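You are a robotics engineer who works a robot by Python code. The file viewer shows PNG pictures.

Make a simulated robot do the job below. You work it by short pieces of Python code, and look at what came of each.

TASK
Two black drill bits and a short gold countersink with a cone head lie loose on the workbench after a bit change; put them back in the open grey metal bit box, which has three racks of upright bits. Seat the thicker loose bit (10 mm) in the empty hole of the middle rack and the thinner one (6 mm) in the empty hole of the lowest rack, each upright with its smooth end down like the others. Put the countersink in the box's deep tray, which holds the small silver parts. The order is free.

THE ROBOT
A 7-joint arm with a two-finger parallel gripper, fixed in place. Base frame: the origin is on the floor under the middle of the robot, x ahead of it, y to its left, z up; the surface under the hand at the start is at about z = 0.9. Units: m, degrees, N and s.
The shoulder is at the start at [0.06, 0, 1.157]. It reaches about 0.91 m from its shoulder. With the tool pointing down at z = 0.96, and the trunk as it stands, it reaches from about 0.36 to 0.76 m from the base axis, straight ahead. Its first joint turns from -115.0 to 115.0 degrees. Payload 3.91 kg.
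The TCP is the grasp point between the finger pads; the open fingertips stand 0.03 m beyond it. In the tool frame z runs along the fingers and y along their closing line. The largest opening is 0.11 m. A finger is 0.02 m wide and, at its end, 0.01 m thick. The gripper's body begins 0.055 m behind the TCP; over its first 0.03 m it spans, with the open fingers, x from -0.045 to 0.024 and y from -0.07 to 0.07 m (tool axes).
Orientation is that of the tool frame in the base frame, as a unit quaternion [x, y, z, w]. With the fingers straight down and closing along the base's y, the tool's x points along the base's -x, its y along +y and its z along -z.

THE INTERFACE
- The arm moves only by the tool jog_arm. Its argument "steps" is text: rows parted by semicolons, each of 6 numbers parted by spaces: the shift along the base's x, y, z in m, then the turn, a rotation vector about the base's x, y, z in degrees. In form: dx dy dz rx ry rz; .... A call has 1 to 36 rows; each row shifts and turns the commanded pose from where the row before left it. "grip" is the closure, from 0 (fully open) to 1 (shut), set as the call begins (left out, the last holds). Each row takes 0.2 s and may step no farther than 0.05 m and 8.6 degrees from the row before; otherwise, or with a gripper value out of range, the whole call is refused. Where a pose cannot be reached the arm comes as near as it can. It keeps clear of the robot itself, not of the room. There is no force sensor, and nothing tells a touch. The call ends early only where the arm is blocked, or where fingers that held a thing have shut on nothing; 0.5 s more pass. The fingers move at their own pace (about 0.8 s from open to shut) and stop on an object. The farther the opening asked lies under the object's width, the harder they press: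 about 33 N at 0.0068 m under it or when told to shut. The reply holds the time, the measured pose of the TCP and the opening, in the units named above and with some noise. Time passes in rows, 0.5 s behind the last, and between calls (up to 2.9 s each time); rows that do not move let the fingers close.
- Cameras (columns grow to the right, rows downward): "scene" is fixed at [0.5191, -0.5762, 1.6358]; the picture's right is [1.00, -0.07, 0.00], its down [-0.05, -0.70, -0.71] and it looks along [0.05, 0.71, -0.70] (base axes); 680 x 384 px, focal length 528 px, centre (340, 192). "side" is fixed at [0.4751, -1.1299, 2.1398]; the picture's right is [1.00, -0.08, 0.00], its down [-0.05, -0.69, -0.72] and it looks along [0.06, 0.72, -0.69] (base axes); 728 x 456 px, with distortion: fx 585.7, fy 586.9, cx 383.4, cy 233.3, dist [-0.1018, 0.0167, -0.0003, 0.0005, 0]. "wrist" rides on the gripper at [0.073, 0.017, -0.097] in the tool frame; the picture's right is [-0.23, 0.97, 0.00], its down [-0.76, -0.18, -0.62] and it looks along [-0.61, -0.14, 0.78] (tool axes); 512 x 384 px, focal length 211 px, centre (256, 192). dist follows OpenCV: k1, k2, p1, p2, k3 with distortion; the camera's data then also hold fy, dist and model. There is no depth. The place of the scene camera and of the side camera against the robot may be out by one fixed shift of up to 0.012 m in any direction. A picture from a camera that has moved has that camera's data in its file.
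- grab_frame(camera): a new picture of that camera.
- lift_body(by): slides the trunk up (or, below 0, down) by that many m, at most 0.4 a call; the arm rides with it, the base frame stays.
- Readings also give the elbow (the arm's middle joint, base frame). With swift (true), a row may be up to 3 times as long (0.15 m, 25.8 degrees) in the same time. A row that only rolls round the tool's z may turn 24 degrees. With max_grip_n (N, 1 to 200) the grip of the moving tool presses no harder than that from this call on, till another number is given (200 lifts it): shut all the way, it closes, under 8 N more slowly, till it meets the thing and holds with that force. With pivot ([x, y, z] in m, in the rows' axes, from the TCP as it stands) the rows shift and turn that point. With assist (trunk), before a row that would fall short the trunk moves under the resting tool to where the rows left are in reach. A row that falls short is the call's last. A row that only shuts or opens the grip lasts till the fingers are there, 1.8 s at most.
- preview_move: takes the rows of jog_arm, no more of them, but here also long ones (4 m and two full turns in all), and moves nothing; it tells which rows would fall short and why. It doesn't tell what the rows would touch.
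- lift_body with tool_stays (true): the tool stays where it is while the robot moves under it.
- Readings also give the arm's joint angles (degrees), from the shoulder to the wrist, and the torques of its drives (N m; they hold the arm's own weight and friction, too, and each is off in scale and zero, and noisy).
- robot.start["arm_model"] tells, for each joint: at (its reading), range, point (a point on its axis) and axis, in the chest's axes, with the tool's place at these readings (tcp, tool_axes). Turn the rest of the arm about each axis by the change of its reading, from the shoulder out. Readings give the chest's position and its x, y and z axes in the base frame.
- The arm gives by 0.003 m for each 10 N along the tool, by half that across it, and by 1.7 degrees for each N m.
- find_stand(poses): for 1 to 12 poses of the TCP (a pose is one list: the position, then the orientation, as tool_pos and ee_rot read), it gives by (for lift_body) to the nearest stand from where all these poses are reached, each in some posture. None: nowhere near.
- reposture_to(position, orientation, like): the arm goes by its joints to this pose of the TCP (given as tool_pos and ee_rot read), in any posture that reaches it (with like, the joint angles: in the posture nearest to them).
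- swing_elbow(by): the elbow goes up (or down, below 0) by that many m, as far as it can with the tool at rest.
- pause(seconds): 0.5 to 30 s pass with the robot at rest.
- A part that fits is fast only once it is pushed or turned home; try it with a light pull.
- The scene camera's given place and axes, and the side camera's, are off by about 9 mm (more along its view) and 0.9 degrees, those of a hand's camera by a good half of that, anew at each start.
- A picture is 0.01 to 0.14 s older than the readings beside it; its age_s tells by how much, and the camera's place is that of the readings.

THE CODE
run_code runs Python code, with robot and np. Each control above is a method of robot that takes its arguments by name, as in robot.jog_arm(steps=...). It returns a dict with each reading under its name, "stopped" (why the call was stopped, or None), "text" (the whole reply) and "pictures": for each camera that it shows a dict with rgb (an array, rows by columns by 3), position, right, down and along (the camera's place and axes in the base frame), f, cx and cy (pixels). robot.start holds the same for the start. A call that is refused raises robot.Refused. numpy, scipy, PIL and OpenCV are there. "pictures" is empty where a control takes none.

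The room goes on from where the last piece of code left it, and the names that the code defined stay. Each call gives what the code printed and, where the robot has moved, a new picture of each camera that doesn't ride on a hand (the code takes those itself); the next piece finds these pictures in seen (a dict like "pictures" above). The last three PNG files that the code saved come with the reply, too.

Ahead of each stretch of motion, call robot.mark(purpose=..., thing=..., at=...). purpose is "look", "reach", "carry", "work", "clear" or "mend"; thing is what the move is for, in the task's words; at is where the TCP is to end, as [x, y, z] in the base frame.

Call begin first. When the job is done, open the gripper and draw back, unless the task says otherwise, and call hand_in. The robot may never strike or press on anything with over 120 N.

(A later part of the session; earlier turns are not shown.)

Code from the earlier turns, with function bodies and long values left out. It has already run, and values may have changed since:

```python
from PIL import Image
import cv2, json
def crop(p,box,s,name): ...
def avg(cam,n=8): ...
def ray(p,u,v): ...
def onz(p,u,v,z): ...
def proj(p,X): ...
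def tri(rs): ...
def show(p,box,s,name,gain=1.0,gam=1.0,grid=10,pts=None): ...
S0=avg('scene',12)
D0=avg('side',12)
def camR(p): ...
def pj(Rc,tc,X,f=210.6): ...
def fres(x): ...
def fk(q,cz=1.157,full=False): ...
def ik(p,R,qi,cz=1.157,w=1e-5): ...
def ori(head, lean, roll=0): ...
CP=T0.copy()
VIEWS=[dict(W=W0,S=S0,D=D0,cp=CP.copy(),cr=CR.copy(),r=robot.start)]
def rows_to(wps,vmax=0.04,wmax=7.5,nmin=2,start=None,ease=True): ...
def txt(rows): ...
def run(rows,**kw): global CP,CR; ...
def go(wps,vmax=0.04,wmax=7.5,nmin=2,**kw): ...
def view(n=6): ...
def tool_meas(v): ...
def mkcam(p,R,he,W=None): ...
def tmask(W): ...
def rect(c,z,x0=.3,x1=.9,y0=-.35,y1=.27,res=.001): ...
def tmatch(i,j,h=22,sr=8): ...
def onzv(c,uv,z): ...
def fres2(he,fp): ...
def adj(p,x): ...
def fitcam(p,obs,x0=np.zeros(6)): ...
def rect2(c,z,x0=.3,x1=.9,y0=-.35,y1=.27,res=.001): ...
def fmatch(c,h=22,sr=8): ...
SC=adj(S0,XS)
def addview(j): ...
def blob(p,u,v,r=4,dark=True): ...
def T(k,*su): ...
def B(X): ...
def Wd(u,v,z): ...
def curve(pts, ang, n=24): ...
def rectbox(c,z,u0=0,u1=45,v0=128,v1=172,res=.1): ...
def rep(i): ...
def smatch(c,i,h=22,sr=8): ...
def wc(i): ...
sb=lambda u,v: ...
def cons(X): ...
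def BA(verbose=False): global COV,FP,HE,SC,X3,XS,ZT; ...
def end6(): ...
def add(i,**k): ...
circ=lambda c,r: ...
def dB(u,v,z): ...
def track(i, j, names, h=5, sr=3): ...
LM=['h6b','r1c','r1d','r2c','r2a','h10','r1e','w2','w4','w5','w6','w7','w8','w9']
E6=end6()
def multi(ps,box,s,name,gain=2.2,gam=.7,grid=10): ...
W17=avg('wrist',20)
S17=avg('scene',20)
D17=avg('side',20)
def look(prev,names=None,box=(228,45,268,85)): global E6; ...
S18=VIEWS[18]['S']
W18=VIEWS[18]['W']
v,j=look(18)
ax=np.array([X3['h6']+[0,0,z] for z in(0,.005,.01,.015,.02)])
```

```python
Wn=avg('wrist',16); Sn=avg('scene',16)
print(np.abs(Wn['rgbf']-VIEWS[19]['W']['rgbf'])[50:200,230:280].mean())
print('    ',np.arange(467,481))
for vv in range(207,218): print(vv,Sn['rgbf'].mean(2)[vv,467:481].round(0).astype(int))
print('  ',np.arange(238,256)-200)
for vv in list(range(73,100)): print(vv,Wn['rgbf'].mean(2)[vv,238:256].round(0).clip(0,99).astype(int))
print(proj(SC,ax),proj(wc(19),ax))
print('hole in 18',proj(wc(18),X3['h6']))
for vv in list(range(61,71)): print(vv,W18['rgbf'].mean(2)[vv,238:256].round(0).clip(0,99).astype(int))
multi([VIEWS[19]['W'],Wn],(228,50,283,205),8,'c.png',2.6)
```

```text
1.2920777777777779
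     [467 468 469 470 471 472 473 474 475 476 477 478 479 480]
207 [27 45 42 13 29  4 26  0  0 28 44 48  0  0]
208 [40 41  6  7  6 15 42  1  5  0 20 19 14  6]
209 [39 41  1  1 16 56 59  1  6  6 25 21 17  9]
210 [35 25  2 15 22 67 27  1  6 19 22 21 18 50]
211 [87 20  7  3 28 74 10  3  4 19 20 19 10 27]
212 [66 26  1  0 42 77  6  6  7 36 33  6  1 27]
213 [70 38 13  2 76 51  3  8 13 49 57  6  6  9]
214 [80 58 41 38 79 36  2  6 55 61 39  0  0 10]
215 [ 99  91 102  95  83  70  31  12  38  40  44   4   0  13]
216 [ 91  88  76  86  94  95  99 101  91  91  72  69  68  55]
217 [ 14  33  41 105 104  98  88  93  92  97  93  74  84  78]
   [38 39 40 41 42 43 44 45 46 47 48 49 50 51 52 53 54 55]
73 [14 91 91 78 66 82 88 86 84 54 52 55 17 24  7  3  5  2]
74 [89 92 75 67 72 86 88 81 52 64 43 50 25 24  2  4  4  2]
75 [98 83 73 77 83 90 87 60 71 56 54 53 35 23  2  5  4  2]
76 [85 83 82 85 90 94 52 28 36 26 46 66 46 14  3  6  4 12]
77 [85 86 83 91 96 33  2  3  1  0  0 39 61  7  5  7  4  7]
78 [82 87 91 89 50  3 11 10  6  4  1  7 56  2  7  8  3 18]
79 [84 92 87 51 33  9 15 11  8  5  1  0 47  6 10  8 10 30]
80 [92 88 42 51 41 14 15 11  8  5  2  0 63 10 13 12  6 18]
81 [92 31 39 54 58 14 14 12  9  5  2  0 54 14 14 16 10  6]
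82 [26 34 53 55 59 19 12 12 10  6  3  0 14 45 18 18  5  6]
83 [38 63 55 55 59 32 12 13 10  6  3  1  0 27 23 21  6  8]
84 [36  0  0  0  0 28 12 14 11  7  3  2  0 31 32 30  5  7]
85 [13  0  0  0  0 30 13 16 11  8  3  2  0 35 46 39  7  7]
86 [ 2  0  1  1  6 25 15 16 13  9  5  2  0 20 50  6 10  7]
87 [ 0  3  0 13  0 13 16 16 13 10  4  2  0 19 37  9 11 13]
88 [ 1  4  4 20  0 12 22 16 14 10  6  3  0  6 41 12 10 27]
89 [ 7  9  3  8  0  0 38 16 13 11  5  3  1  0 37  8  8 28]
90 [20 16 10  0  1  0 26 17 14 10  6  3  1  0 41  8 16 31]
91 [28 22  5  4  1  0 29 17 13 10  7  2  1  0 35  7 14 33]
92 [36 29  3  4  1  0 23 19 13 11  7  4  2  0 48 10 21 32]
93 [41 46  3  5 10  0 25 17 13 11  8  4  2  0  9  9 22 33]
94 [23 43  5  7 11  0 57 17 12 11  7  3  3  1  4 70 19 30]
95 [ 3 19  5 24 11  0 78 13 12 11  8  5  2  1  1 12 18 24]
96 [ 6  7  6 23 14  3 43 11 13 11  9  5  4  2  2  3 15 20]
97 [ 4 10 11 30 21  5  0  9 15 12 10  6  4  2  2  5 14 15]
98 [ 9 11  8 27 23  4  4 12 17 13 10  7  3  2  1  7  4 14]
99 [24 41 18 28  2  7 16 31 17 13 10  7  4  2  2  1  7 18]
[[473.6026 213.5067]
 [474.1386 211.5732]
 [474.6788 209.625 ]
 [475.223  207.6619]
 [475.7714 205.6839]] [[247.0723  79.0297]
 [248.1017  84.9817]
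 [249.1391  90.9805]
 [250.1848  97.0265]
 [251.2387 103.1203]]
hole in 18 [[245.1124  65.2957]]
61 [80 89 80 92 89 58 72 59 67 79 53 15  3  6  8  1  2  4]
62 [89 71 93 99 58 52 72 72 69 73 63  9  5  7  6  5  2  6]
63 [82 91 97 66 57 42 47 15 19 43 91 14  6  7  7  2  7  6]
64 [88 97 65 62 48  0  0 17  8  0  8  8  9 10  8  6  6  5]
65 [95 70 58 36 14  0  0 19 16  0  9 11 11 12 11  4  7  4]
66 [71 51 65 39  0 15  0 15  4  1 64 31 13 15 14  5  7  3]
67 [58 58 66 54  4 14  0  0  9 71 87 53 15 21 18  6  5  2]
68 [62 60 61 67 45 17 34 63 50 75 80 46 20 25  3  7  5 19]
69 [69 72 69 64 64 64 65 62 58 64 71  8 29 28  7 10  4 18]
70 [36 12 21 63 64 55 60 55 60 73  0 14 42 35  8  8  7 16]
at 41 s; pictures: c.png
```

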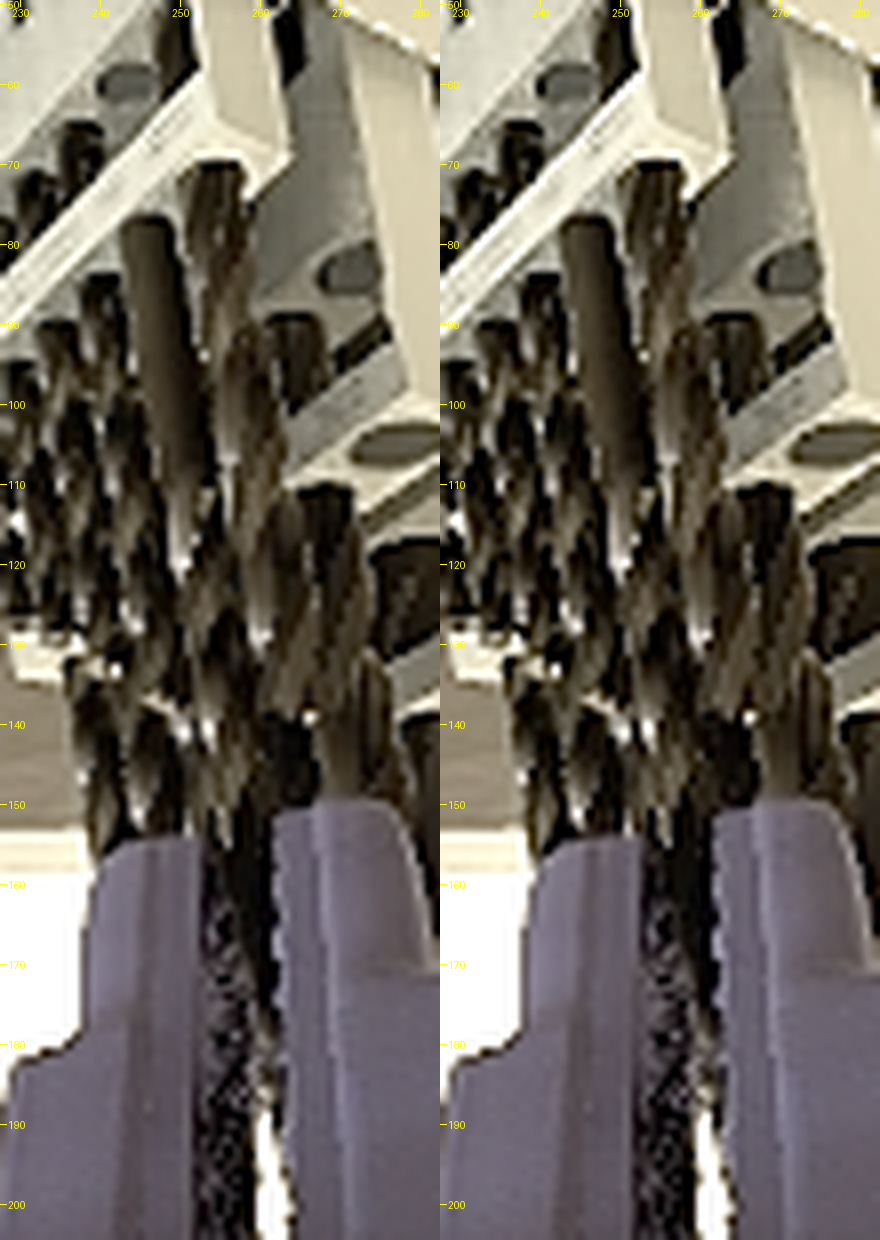

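```python
robot.mark(purpose='work',thing='thinner loose bit (6 mm)',at=(CP+[0,0,-.007]).tolist())
r=run([dB(0,.2,2.0),dB(.1,.7,0)])
v,j=look(19)
def dump(v,j,r0=72,r1=93):
    ax=np.array([X3['h6']+[0,0,z] for z in(0,.005,.01)])
    print('    ',np.arange(467,481)-400)
    for vv in range(208,216): print(vv,v['S']['rgbf'].mean(2)[vv,467:481].round(0).clip(0,99).astype(int))
    print('  ',np.arange(238,256)-200)
    for vv in list(range(r0,r1)): print(vv,v['W']['rgbf'].mean(2)[vv,238:256].round(0).clip(0,99).astype(int))
    print(proj(SC,ax).tolist(),proj(wc(j),ax).tolist())
    show(v['W'],(228,60,268,100),22,'a.png',2.2,0.7,grid=5,pts=proj(wc(j),ax))
    multi([VIEWS[j-1]['W'],v['W']],(228,50,283,205),8,'c.png',2.6)
dump(v,j)
```

```text
stopped None t 42.0 cmd [0.8071 0.0201 1.0504] err mm [-1.1935  3.2477  0.344 ] rot err [ 0.1021 -0.1461  0.3205] open 0.0045 
 q [1.5, 57.1, -7.6, 66.9, -114.4, -34.0, 94.7] tau [-1.43, -25.58, -0.52, -6.1, 0.49, 0.03, 0.31] chest [-0.0005, -0.0002, 1.1573]
view 20 cam-implied tcp err mm [-1.9104 -1.7678  0.6463] [ 0.0481 -0.1238 -0.0241]
lost h6b
lost r1d
lost h10
HE [ 0.3435 -0.2119  0.0054] [ 2.4787 -2.3729 -1.6704] ZT 0.9000 cost 415.88061052918584 4323
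nominal end [[ 22.  138.5  50.7]] hole [[ 20.3 138.8  60.7]] vs cmd [-0.4392 -0.8673  0.8623]
     [67 68 69 70 71 72 73 74 75 76 77 78 79 80]
208 [40 42  6  8  7 23 30 26  4  7  3 27 18  0]
209 [39 41  1  1 19 32 29 27  1  8  5 24  8  4]
210 [35 24  2 16 26 39 37 22  2  6  7 22 18 25]
211 [87 19  8  5 19 36 32  5  4  4 22 31  9 13]
212 [65 27  1  0 35 76 64  1  7  3 49 20  1 28]
213 [71 37 14  2 61 62 20  2 10  2 53  3  8  8]
214 [80 60 42 29 63 50  7  0  8  9 50  0  0 11]
215 [99 92 99 95 76 72 63  3  5 25 46  6  3 11]
   [38 39 40 41 42 43 44 45 46 47 48 49 50 51 52 53 54 55]
72 [ 9 10 85 97 72 72 80 85 88 88 61 38 41 48 19 25  2  4]
73 [10 76 98 81 71 84 77 89 87 65 43 45 54 55 27 21  4  4]
74 [78 99 84 81 87 74 89 88 65 52 50 48 56 52 32 14  4  6]
75 [99 74 87 88 73 91 93 71 61 57 46 53 48 56 58  9  7  7]
76 [67 88 84 84 89 97 61 26 15  6  0  4  2  2 32 10  9  9]
77 [84 78 83 87 84 61  3  4  3  2  3 14  6  6  9 13 12 10]
78 [79 76 88 92 65  5 12 11  8  6  5  7  6  3 34 14 15 13]
79 [64 90 92 66 22 13 15 11  8  6  4  6 30 27 49 18 18 17]
80 [91 91 59 33 33 18 15 11  8  7  4  2 35 38 48 28 22 21]
81 [91 60 40 52 62 20 13 12  9  7  5  2 27 40 18 22 26 25]
82 [59 21 44 31 35 30 12 12 10  8  5  3 20 25  3 25 30 28]
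83 [46 37  8  0  0 45 12 13 11  8  6  4  8  0 10 28 41 34]
84 [44 38  5  0  1 36 12 14 11  8  6  4  5 18 12 20 54 42]
85 [47 34  0  1  4 39 12 15 12  9  5  3  2 19  9  6 36 10]
86 [49 35  0  2  8 43 14 16 13 10  6  3  2 20 13 12 23 12]
87 [46 32  1  4  0 35 16 17 14 11  6  4  2 15 10 13 19 13]
88 [17 39  3  6  0 13 26 17 14 11  6  4  1 12 13 16 19 14]
89 [ 1 28 12 11  3  0 29 17 15 12  6  4  1  3 22 22 18 12]
90 [ 1 27 18 15  2  1 19 18 15 12  7  4  2  0 36 24 20 11]
91 [ 1  7 31 22  4  2 14 19 14 11  7  4  2  0 32 19 30 11]
92 [ 5  4 40 34  7  3 13 20 15 12  9  4  2  0 35 34 37 17]
[[473.6041048797036, 213.51567650698973], [474.14017316246986, 211.5819414180546], [474.6803058797171, 209.6335448767913]] [[248.49132086050216, 77.5380058575555], [249.51851450775357, 83.51491190593866], [250.55405212739294, 89.54036881828658]]
at 43 s; pictures: scene, side, a.png, c.png
```

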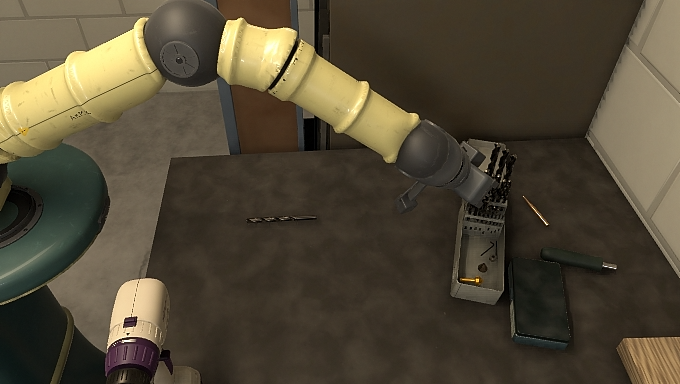

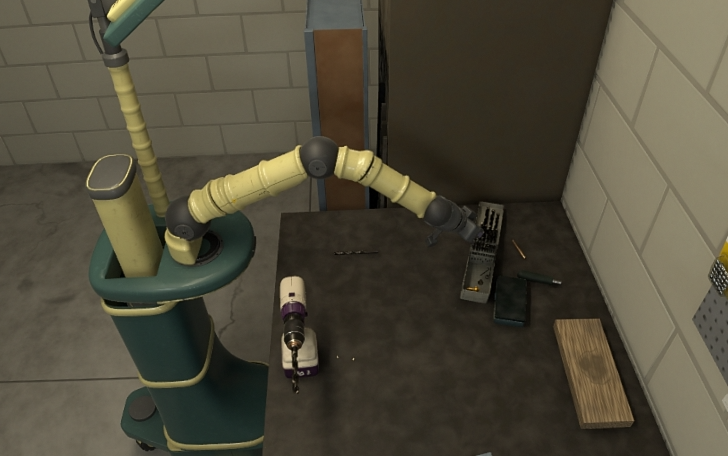

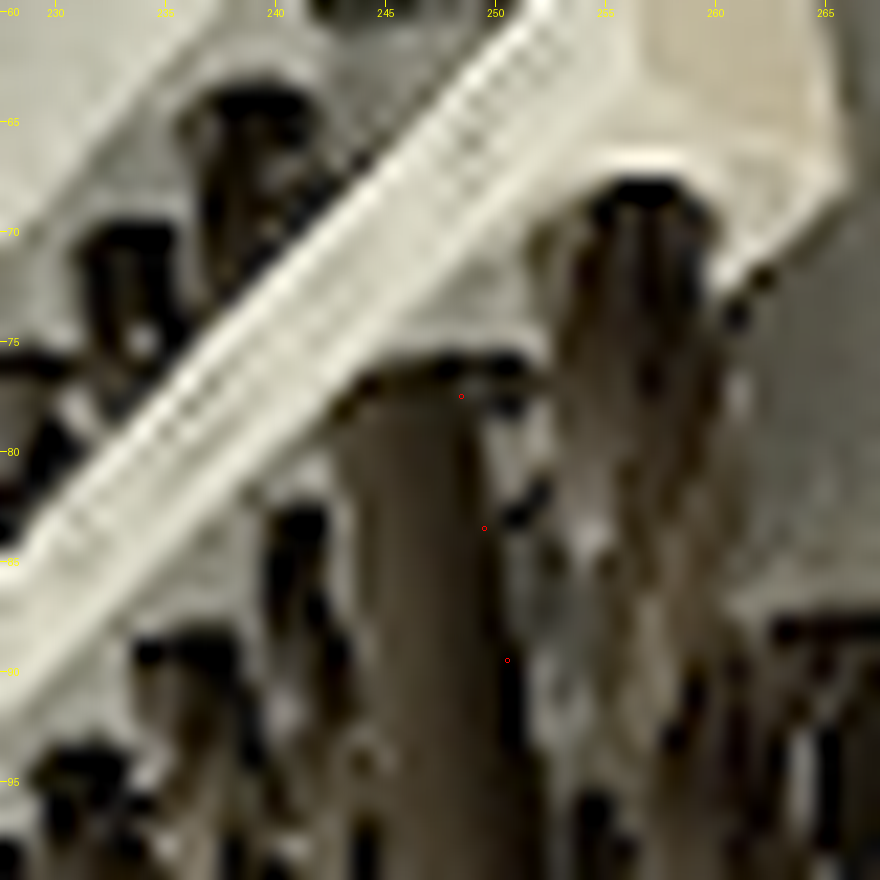

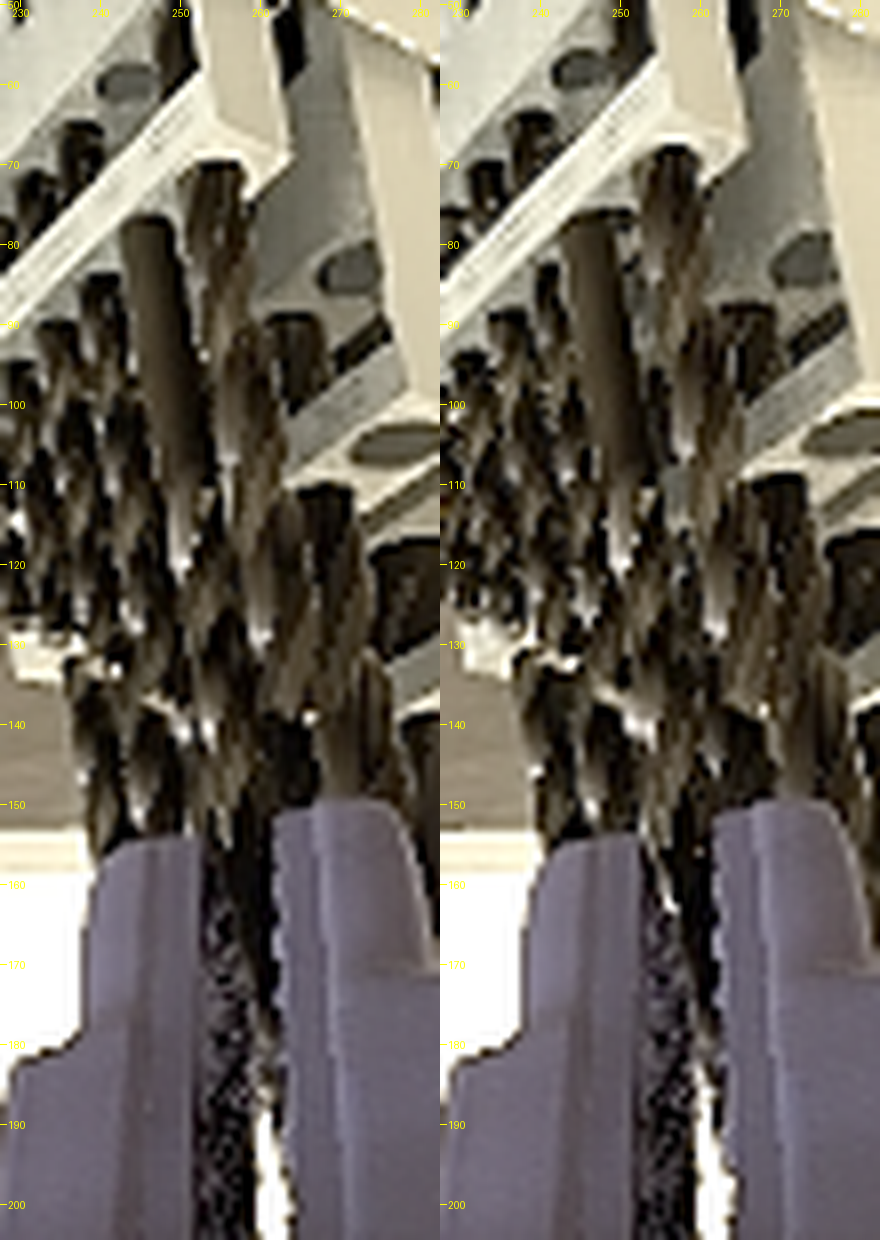

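```python
r=run([dB(-1.2,1.0,.3)])
v,j=look(19)
dump(v,j)
```

```text
stopped None t 43.0 cmd [0.8063 0.0214 1.0507] err mm [ 0.6371 -0.9752  0.444 ] rot err [ 0.013  -0.126  -0.0982] open 0.0045 
 q [1.5, 57.1, -7.6, 67.0, -114.2, -33.9, 94.5] tau [-0.61, -25.56, -0.74, -6.1, 0.43, -0.01, 0.25] chest [0.0001, -0.0003, 1.1571]
view 21 cam-implied tcp err mm [-0.2131 -1.0112  0.539 ] [ 0.1864 -0.1661  0.0865]
HE [ 0.3441 -0.214   0.0124] [ 2.4721 -2.3654 -1.667 ] ZT 0.9000 cost 423.8828939386833 4353
nominal end [[ 20.7 140.2  50.5]] hole [[ 20.3 138.8  60.7]] vs cmd [-0.3175 -0.3332  0.3553]
     [67 68 69 70 71 72 73 74 75 76 77 78 79 80]
208 [40 42  6  7  5 23 35  1  5  7 26 12 14 10]
209 [39 41  1  0 16 60 42  3  6 23 12 14  8  9]
210 [37 24  2 14 22 70 18  4  5 26 12 14 11 48]
211 [74 16  8  3 31 63  3  4  5 33 10 14 14 27]
212 [65 28  1  0 38 67  2  4  5 35 27  0  3 27]
213 [64 39 14  2 67 37  0  6 17 64 69 10  6  7]
214 [72 52 36 31 67 52  1  4 57 55 49  0  0 14]
215 [99 92 99 95 78 68 64 39 47 39 49  7  1 18]
   [38 39 40 41 42 43 44 45 46 47 48 49 50 51 52 53 54 55]
72 [99 76 77 74 83 88 90 78 56 64 45 19 21  3  6  2 12  6]
73 [87 75 72 77 87 88 78 54 61 67 52 18 18  5  6  2  9  6]
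74 [81 70 73 88 91 79 51 53 64 69 66 16 11  5  7  2  9  5]
75 [81 74 87 92 78 47 64 71 75 71 74 23  8  7  7  1  7  7]
76 [83 89 92 79 46 61 49 34 15 26 47 40  6  8  9  2  9  3]
77 [85 92 78 38 46  7  2  1  1  0  0 34  8 12 10  6  2  4]
78 [89 90 37 44 16  9  9  8  6  4  1 27 12 10 11  1  6  5]
79 [90 37 46 42  5 11 11  8  7  4  1 22 15 12 13  6  7  6]
80 [35 42 46 49 17 14 10  9  7  5  2  8 20 14 16  8  8  5]
81 [46 47 45 45 47 13  9 10  8  5  2  8 27 18 19  8  9  4]
82 [56 55 52 49 50 19  8 11  8  6  3  0 32 22 23  9  7  4]
83 [18  0  4 12 43 26  6 12  9  5  2  0 37 27 36  9  8 10]
84 [ 1  0  1  0 51 30  7 13 10  6  2  0 43 41  6 11  6 16]
85 [ 2  1  1  0 50 34  7 14 11  7  2  0 34 49  7 11  8 18]
86 [ 4  1  2  3  2 17 10 15 12  7  2  0  8 41  9  9 20 16]
87 [ 7  2  2  3  1 19 11 16 13  8  3  0  0 21 12  9 22 17]
88 [11  1  1  3  0 11 19 15 13  8  3  2  0 12 14 14 24 19]
89 [16  7  4  2  4  2 23 16 13  8  4  2  0  7 13 26 24 21]
90 [19  6  5  1  4 12 22 15 14  9  4  2  0  6 13 28 24 21]
91 [22  8  3  8  2  7 19 16 13  9  5  3  0  5 13 32 29 18]
92 [26 10  4 10  3  5 23 16 13 10  6  2  1  7 12 32 33  7]
[[473.60982052048405, 213.51682009054042], [474.1458981436756, 211.58327552351824], [474.6860399660619, 209.6350720527624]] [[245.67035425349255, 78.16501779125046], [246.69999390237544, 84.14723313354624], [247.73798973408276, 90.17799797094908]]
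at 44 s; pictures: scene, side, a.png, c.png
```

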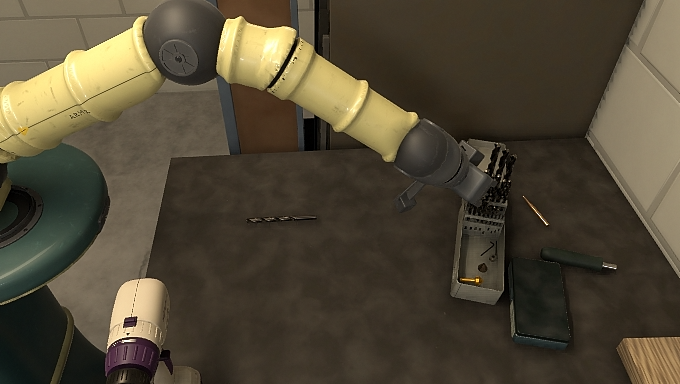

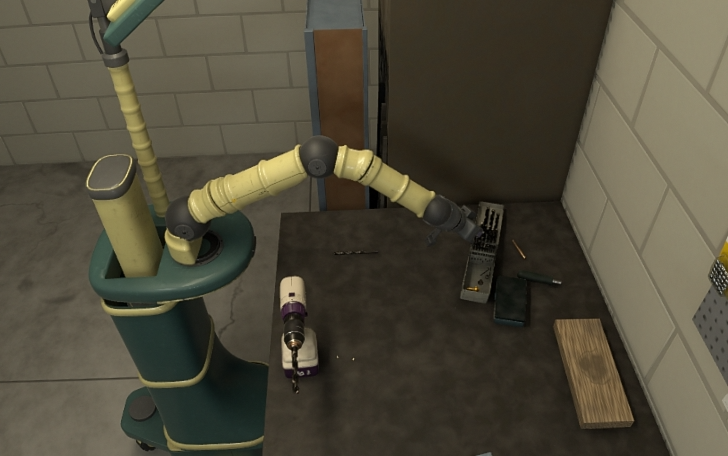

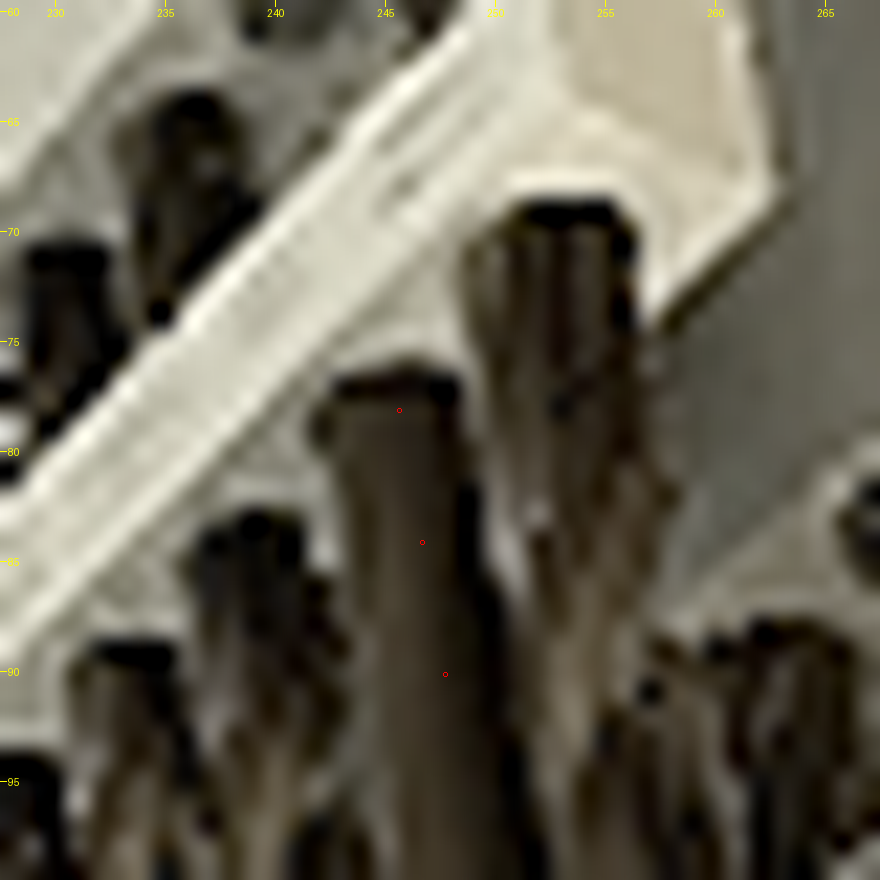

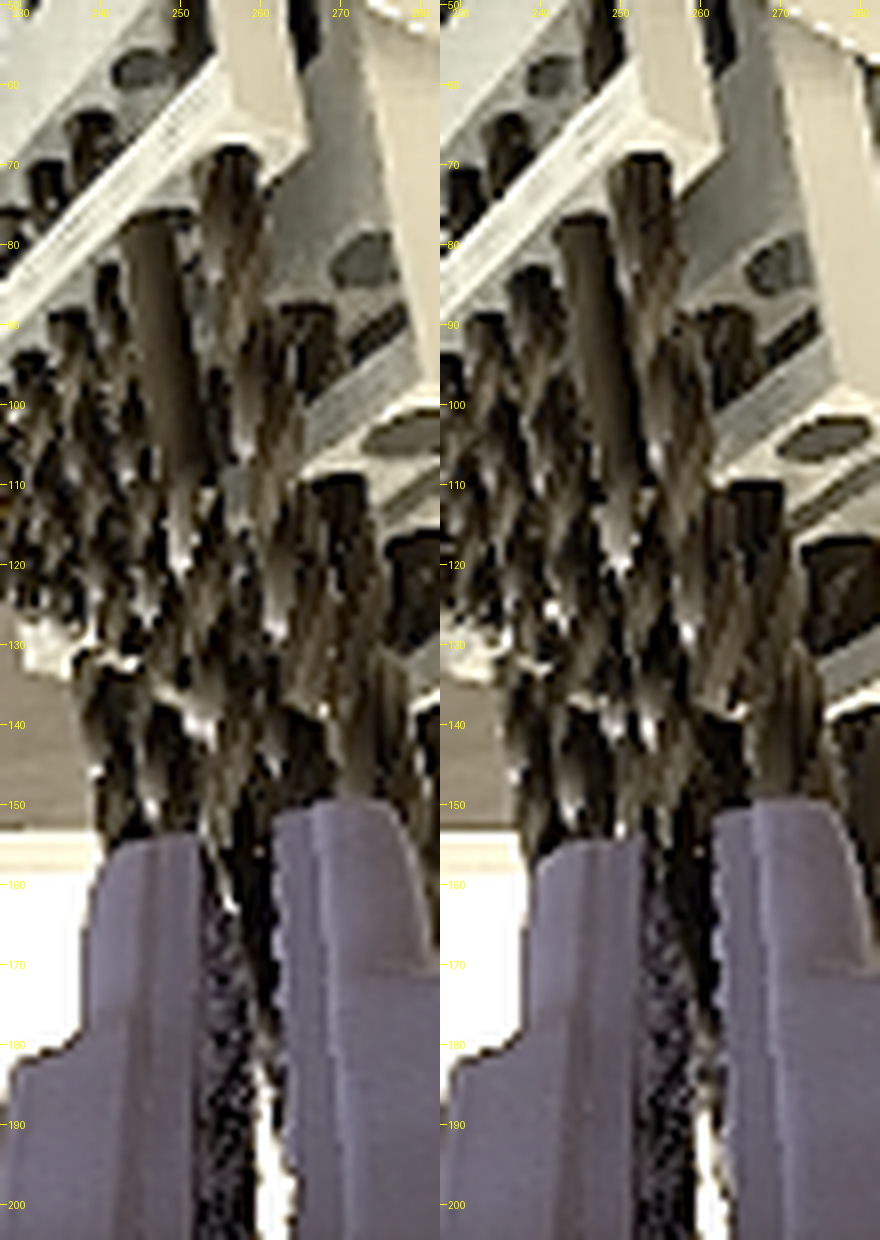

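```python
r=run([dB(.15,-.45,0),dB(.3,0,-1.3),dB(.4,0,-1.7)])
v,j=look(19)
dump(v,j,74,90)
```

```text
stopped None t 45.0 cmd [0.8069 0.0207 1.0477] err mm [-1.0314 -1.0837  0.944 ] rot err [ 0.2461 -0.1048  0.261 ] open 0.0045 
 q [1.5, 57.4, -7.5, 66.8, -114.1, -34.1, 94.4] tau [-0.81, -25.17, -1.12, -5.1, 0.47, 0.16, 0.17] chest [0.0011, -0.0005, 1.1577]
view 22 cam-implied tcp err mm [-1.0882 -1.8579  2.2009] [ 0.1906 -0.0323  0.2512]
HE [ 0.3442 -0.2142  0.0128] [ 2.4784 -2.3632 -1.6947] ZT 0.9000 cost 433.7272047112705 4383
nominal end [[ 20.9 138.5  48.8]] hole [[ 20.3 138.8  60.7]] vs cmd [-1.1219 -1.4959  1.6715]
     [67 68 69 70 71 72 73 74 75 76 77 78 79 80]
208 [39 42  6  7  5 28 48 28  9 32 48 43 42  5]
209 [40 41  1  1 16 42 51 18  1  6 21 28 30  6]
210 [35 24  3 14 22 54 51  7  4  4 38 28 14 42]
211 [87 19  6  4 28 62 42  7  6  8 43 33  9 25]
212 [66 26  1  0 36 82 32  9  9 15 47 11  1 27]
213 [71 37 13  1 66 80 20  9 11 23 53  2  3  9]
214 [81 56 41 33 68 60  0  4  9 45 43  0  0 13]
215 [99 90 99 93 79 70 52 21 23 41 50  7  1 15]
   [38 39 40 41 42 43 44 45 46 47 48 49 50 51 52 53 54 55]
74 [ 4  0 44 99 69 74 77 80 83 86 76 48 61 14 24 14  2  8]
75 [ 0 32 99 68 73 68 77 83 87 79 46 56 59 13 26  6  4  6]
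76 [37 99 82 70 75 70 87 88 81 52 47 62 52 27 23  3  5  7]
77 [99 78 82 74 68 90 84 77 53 57 58 69 67 38 14  5  6  7]
78 [75 80 82 70 84 85 67 54 71 74 64 60 71 63 16  5  8  9]
79 [85 76 82 83 89 81 66 48 31  0  0  0 25 62 17  7  9  9]
80 [73 77 82 85 74 43 36  2  2  3  3  1 19 49  4 11 10 11]
81 [77 86 89 74 52 37  9 10  7  7  4  3  8 15  6 12 11 14]
82 [87 94 70 29 44 27 13 13  9  7  4  3  7 50 32 12 14 13]
83 [93 74 33 54 71 55 12 12 10  7  5  3  3 65 25 16 16 14]
84 [80 34 29 46 64 60 16 13 11  8  4  3  1 38 28 19 20 16]
85 [33 39 36 27 26 26 20 12 11  9  6  4  2 22 36 26 26  3]
86 [49 12  0  0  0  0 29 12 12 10  6  4  2 11 39 38 34  4]
87 [33  0  0  0  1  2 32 12 14 10  6  4  2  9 28 49 39  5]
88 [38  2  1  1 17  4 21 14 14 11  7  5  3  2 31 41 43  6]
89 [56  0  2  2 28  0 16 14 15 12  8  4  3  1 28 30 18  9]
[[473.60672976298133, 213.52142384063777], [474.14275992284547, 211.5880061776883], [474.6828536729263, 209.63993147174347]] [[247.95891650372155, 80.6766906781734], [249.00300574490177, 86.63670728442493], [250.05557102865455, 92.64510802538025]]
at 45 s; pictures: scene, side, a.png, c.png
```

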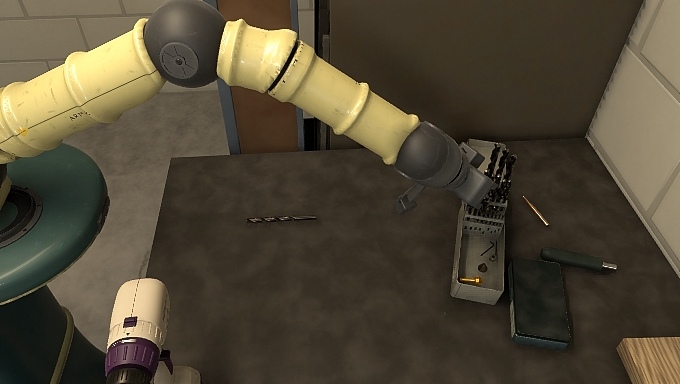

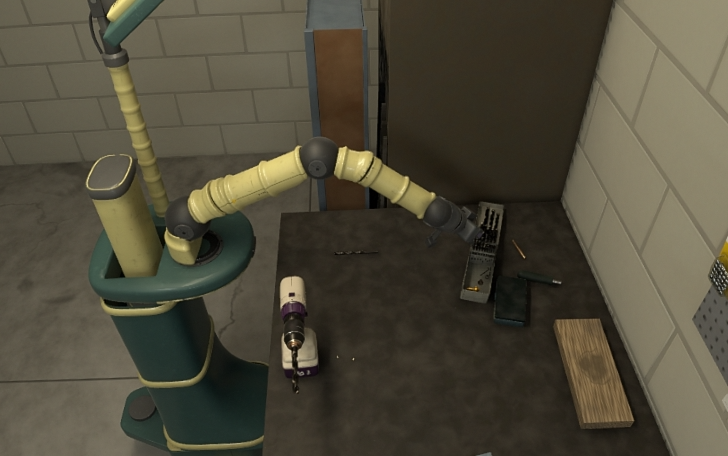

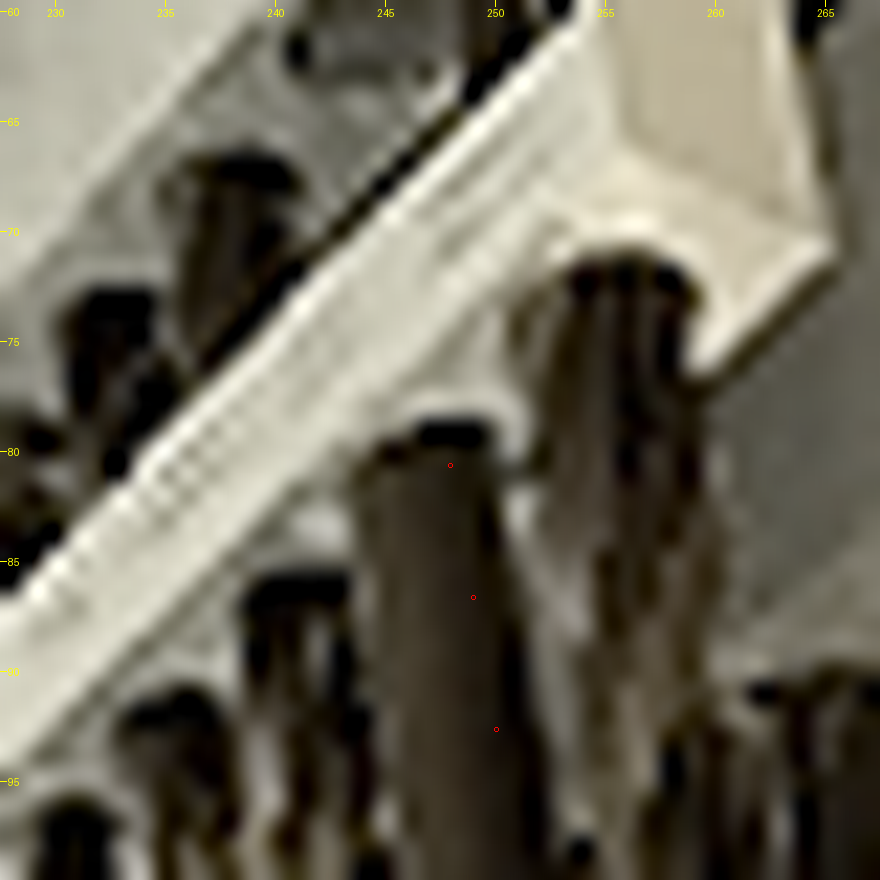

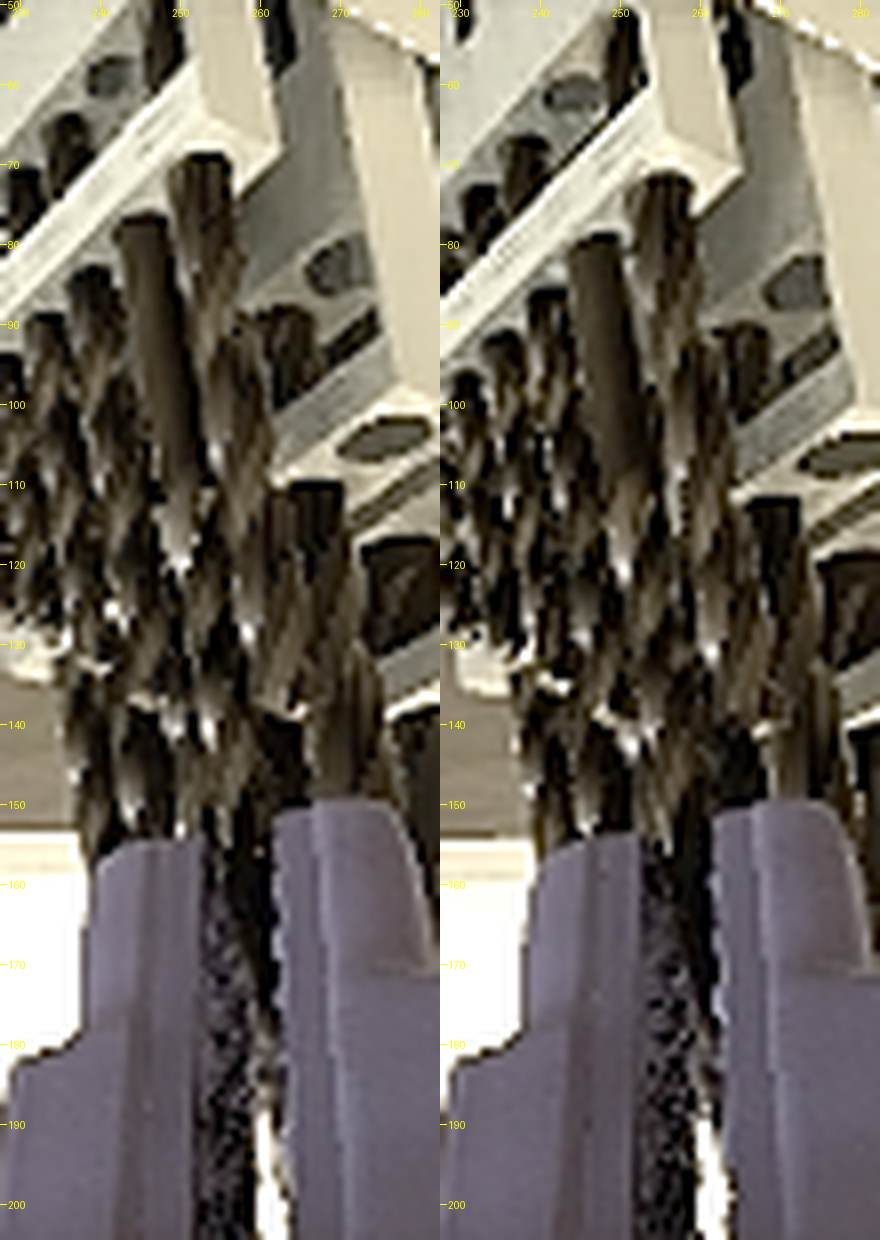

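```python
def strip(W,u79,u170=260.2):
    vv=np.arange(95,200,.125); uc=u79+(u170-u79)*(vv-79)/91; du=np.arange(-5,5.01,.125)
    return cv2.remap(W['rgbf'].astype(np.float32),(uc[:,None]+du).astype(np.float32),np.repeat(vv[:,None],len(du),1).astype(np.float32),cv2.INTER_CUBIC)
st=[strip(VIEWS[i]['W'],u) for i,u in((16,246.7),(17,247),(18,247.4),(19,246.1),(20,246),(21,245.9),(22,246.7))]
im=np.hstack([np.pad(s,((0,0),(0,10),(0,0))) for s in st]); im=(np.clip(im/255*3,0,1)**.7*255).astype(np.uint8); im[::40,:,0]=200
Image.fromarray(im).resize((im.shape[1]*3//2,im.shape[0]*3//2)).save('a.png')
for a,b in((3,5),(4,5),(5,6),(3,6),(4,6)):
    o=[]
    for v0,v1 in((104,126),(124,146),(140,160)):
        A=st[a].mean(2)[(v0-95)*8:(v1-95)*8,20:61]; Bq=st[b].mean(2)[(v0-95)*8-32:(v1-95)*8+32,14:67]
        C=cv2.matchTemplate(np.sqrt(Bq.clip(0)),np.sqrt(A.clip(0)),cv2.TM_CCOEFF_NORMED); i,k=np.unravel_index(C.argmax(),C.shape); o.append(((i-32)/8,(k-6)/8,round(float(C.max()),2)))
    print(a+16,b+16,np.array(o).tolist())
```

```text
19 21 [[0.0, 0.125, 0.98], [0.0, 0.0, 0.97], [0.0, 0.0, 0.97]]
20 21 [[0.0, 0.0, 0.98], [0.0, 0.0, 0.95], [0.0, 0.0, 0.97]]
21 22 [[1.125, -0.5, 0.88], [0.5, -0.25, 0.88], [0.5, -0.25, 0.88]]
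19 22 [[1.125, -0.5, 0.91], [0.375, -0.125, 0.92], [0.375, -0.125, 0.93]]
20 22 [[1.125, -0.5, 0.89], [0.625, -0.25, 0.9], [0.625, -0.25, 0.88]]
at 45 s; pictures: a.png
```

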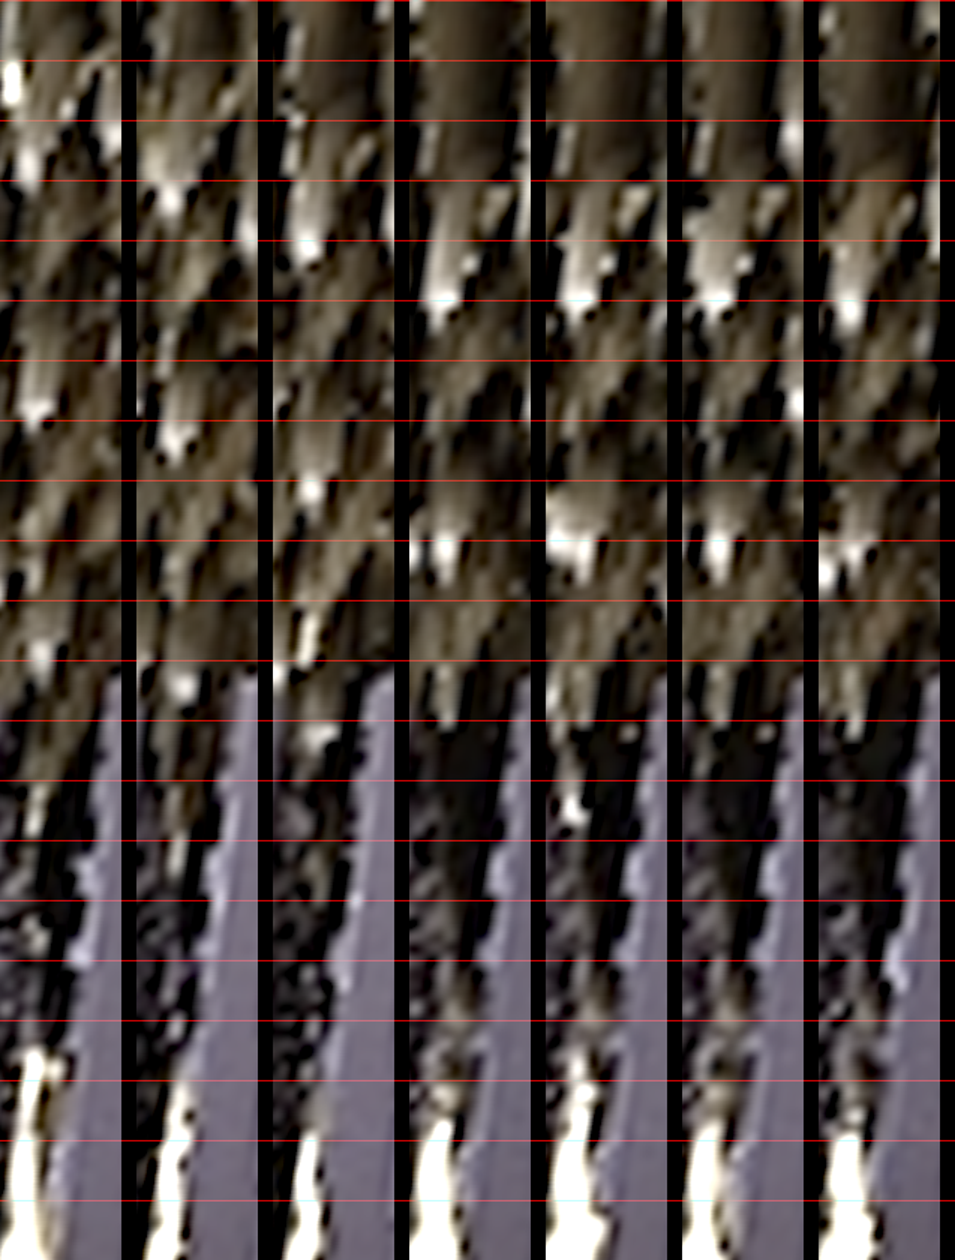

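```python
r=run([dB(0,.6,-1.5),dB(.1,0,-3)])
v,j=look(22)
multi([VIEWS[j-1]['W'],v['W']],(228,50,283,205),8,'c.png',2.6)
```

```text
stopped None t 45.8 cmd [0.8072 0.0212 1.0432] err mm [-1.8126 -1.8231  1.544 ] rot err [ 0.0543 -0.2701 -0.0811] open 0.0046 
 q [1.7, 57.6, -7.2, 67.2, -113.5, -33.4, 93.4] tau [-1.12, -25.8, -1.18, -5.44, 0.3, -0.15, 0.26] chest [0.0009, 0.0005, 1.1575]
view 23 cam-implied tcp err mm [-0.8278 -0.112   2.6033] [ 0.0729 -0.2412  0.1581]
HE [ 0.3446 -0.2121  0.0119] [ 2.4938 -2.3663 -1.7362] ZT 0.9000 cost 450.3580022305712 4413
nominal end [[ 21.3 139.2  44.2]] hole [[ 20.3 138.8  60.7]] vs cmd [-1.1521 -1.1451  1.537 ]
at 46 s; pictures: scene, side, c.png
```

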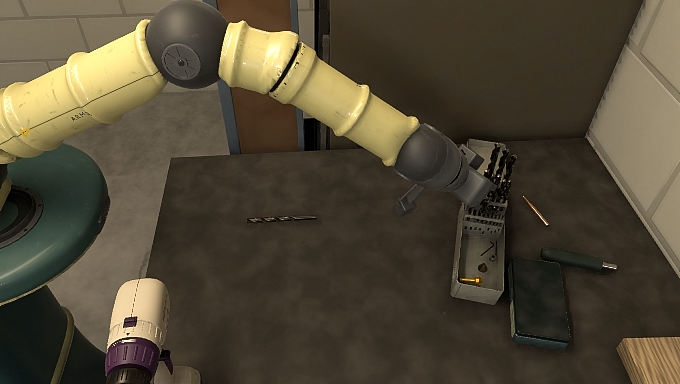

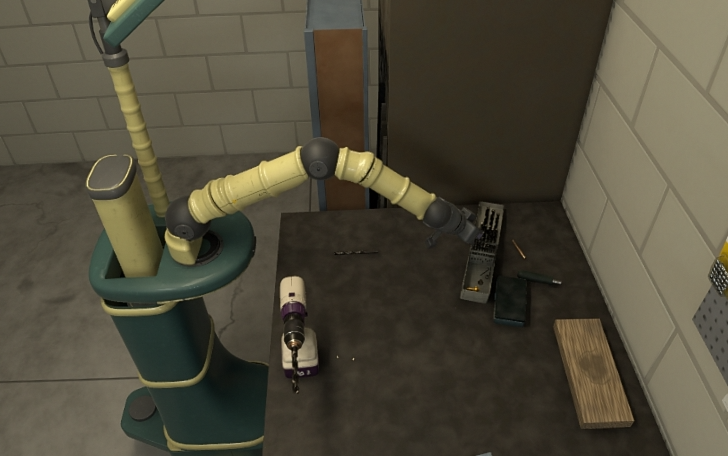

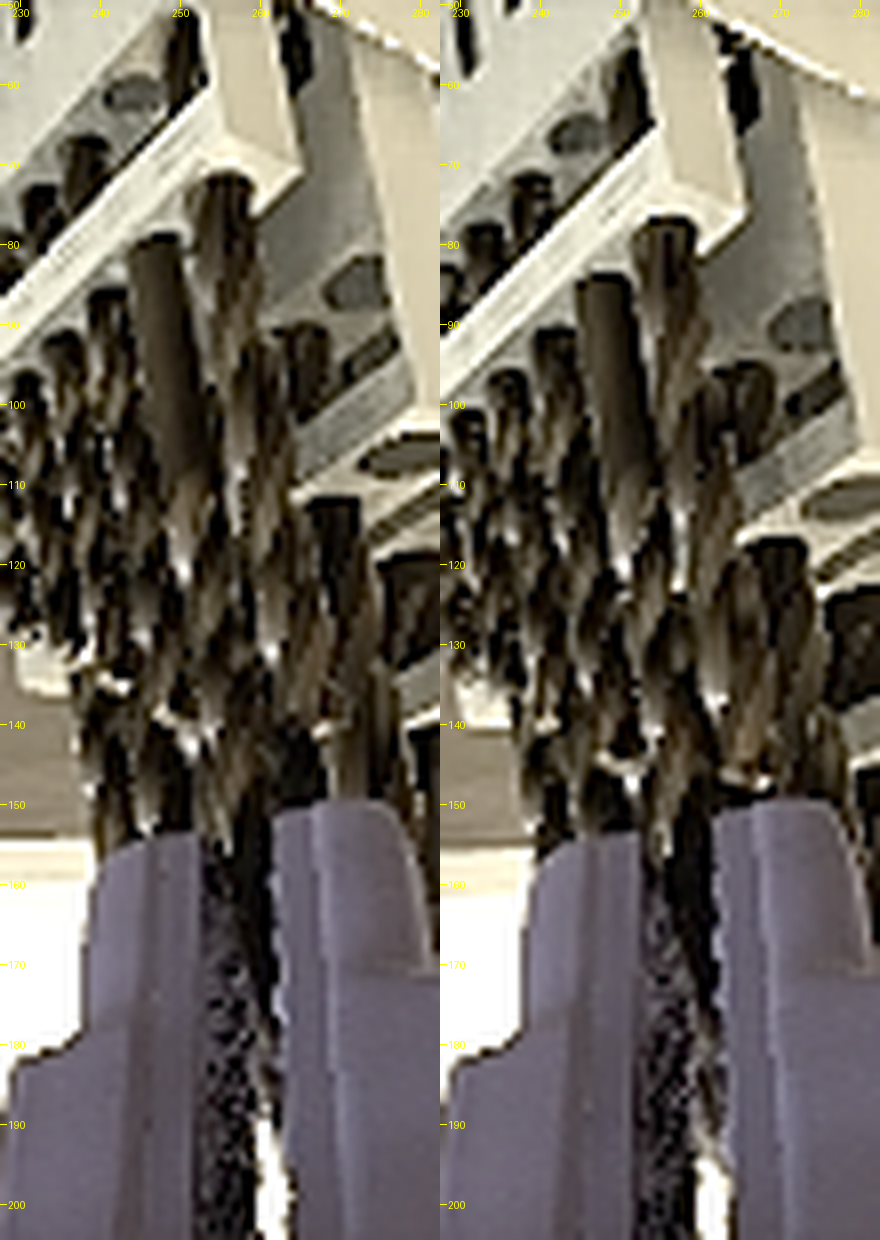

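```python
v=VIEWS[-1]; t=X3['t65']; ring=np.array([t+.00325*np.array([np.cos(a),np.sin(a),0])+[0,0,.001] for a in np.linspace(0,6.28,24)])
L=(ring-v['p'])@v['R']; cl=(L[:,2].min()-.0303)/.707; print('vertical clearance mm',cl*1e3, L[L[:,2].argmin()])
dz=float(np.clip(cl*1e3-.3,0,3))
r=run([dB(-.5,.2,-dz)])
robot.mark(purpose='clear',thing='thinner loose bit (6 mm)',at=(CP+[-.02,-.012,.025]).tolist())
r=run([np.zeros(6)],grip=0.9)
v=view(10); v['p'],v['R']=tool_meas(v)
multi([VIEWS[-2]['W'],v['W']],(205,20,290,205),7,'c.png',2.2)
```

```text
vertical clearance mm 2.2192187457588437 [0.0119 0.0059 0.0319]
stopped None t 46.3 cmd [0.8068 0.0216 1.0412] err mm [-0.5993  0.3317  1.0633] rot err [ 0.0422 -0.2277 -0.1102] open 0.0046 
 q [1.7, 57.7, -7.0, 67.4, -113.2, -33.1, 92.9] tau [-0.68, -25.85, -0.11, -5.23, 0.49, -0.03, 0.21] chest [0.001, 0.0006, 1.1575]
stopped None t 46.9 cmd [0.8068 0.0216 1.0412] err mm [-0.3993  0.0317  2.3633] rot err [ 0.0543 -0.2701 -0.0811] open 0.0106 
 q [1.6, 57.7, -7.1, 67.3, -113.3, -33.2, 93.2] tau [-0.95, -25.04, -0.99, -5.52, 0.38, -0.09, 0.26] chest [0.0008, 0.0006, 1.1575]
view 24 cam-implied tcp err mm [-1.667  -0.0536  2.0524] [ 0.1283 -0.2319  0.1   ]
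at 47 s; pictures: scene, side, c.png
```

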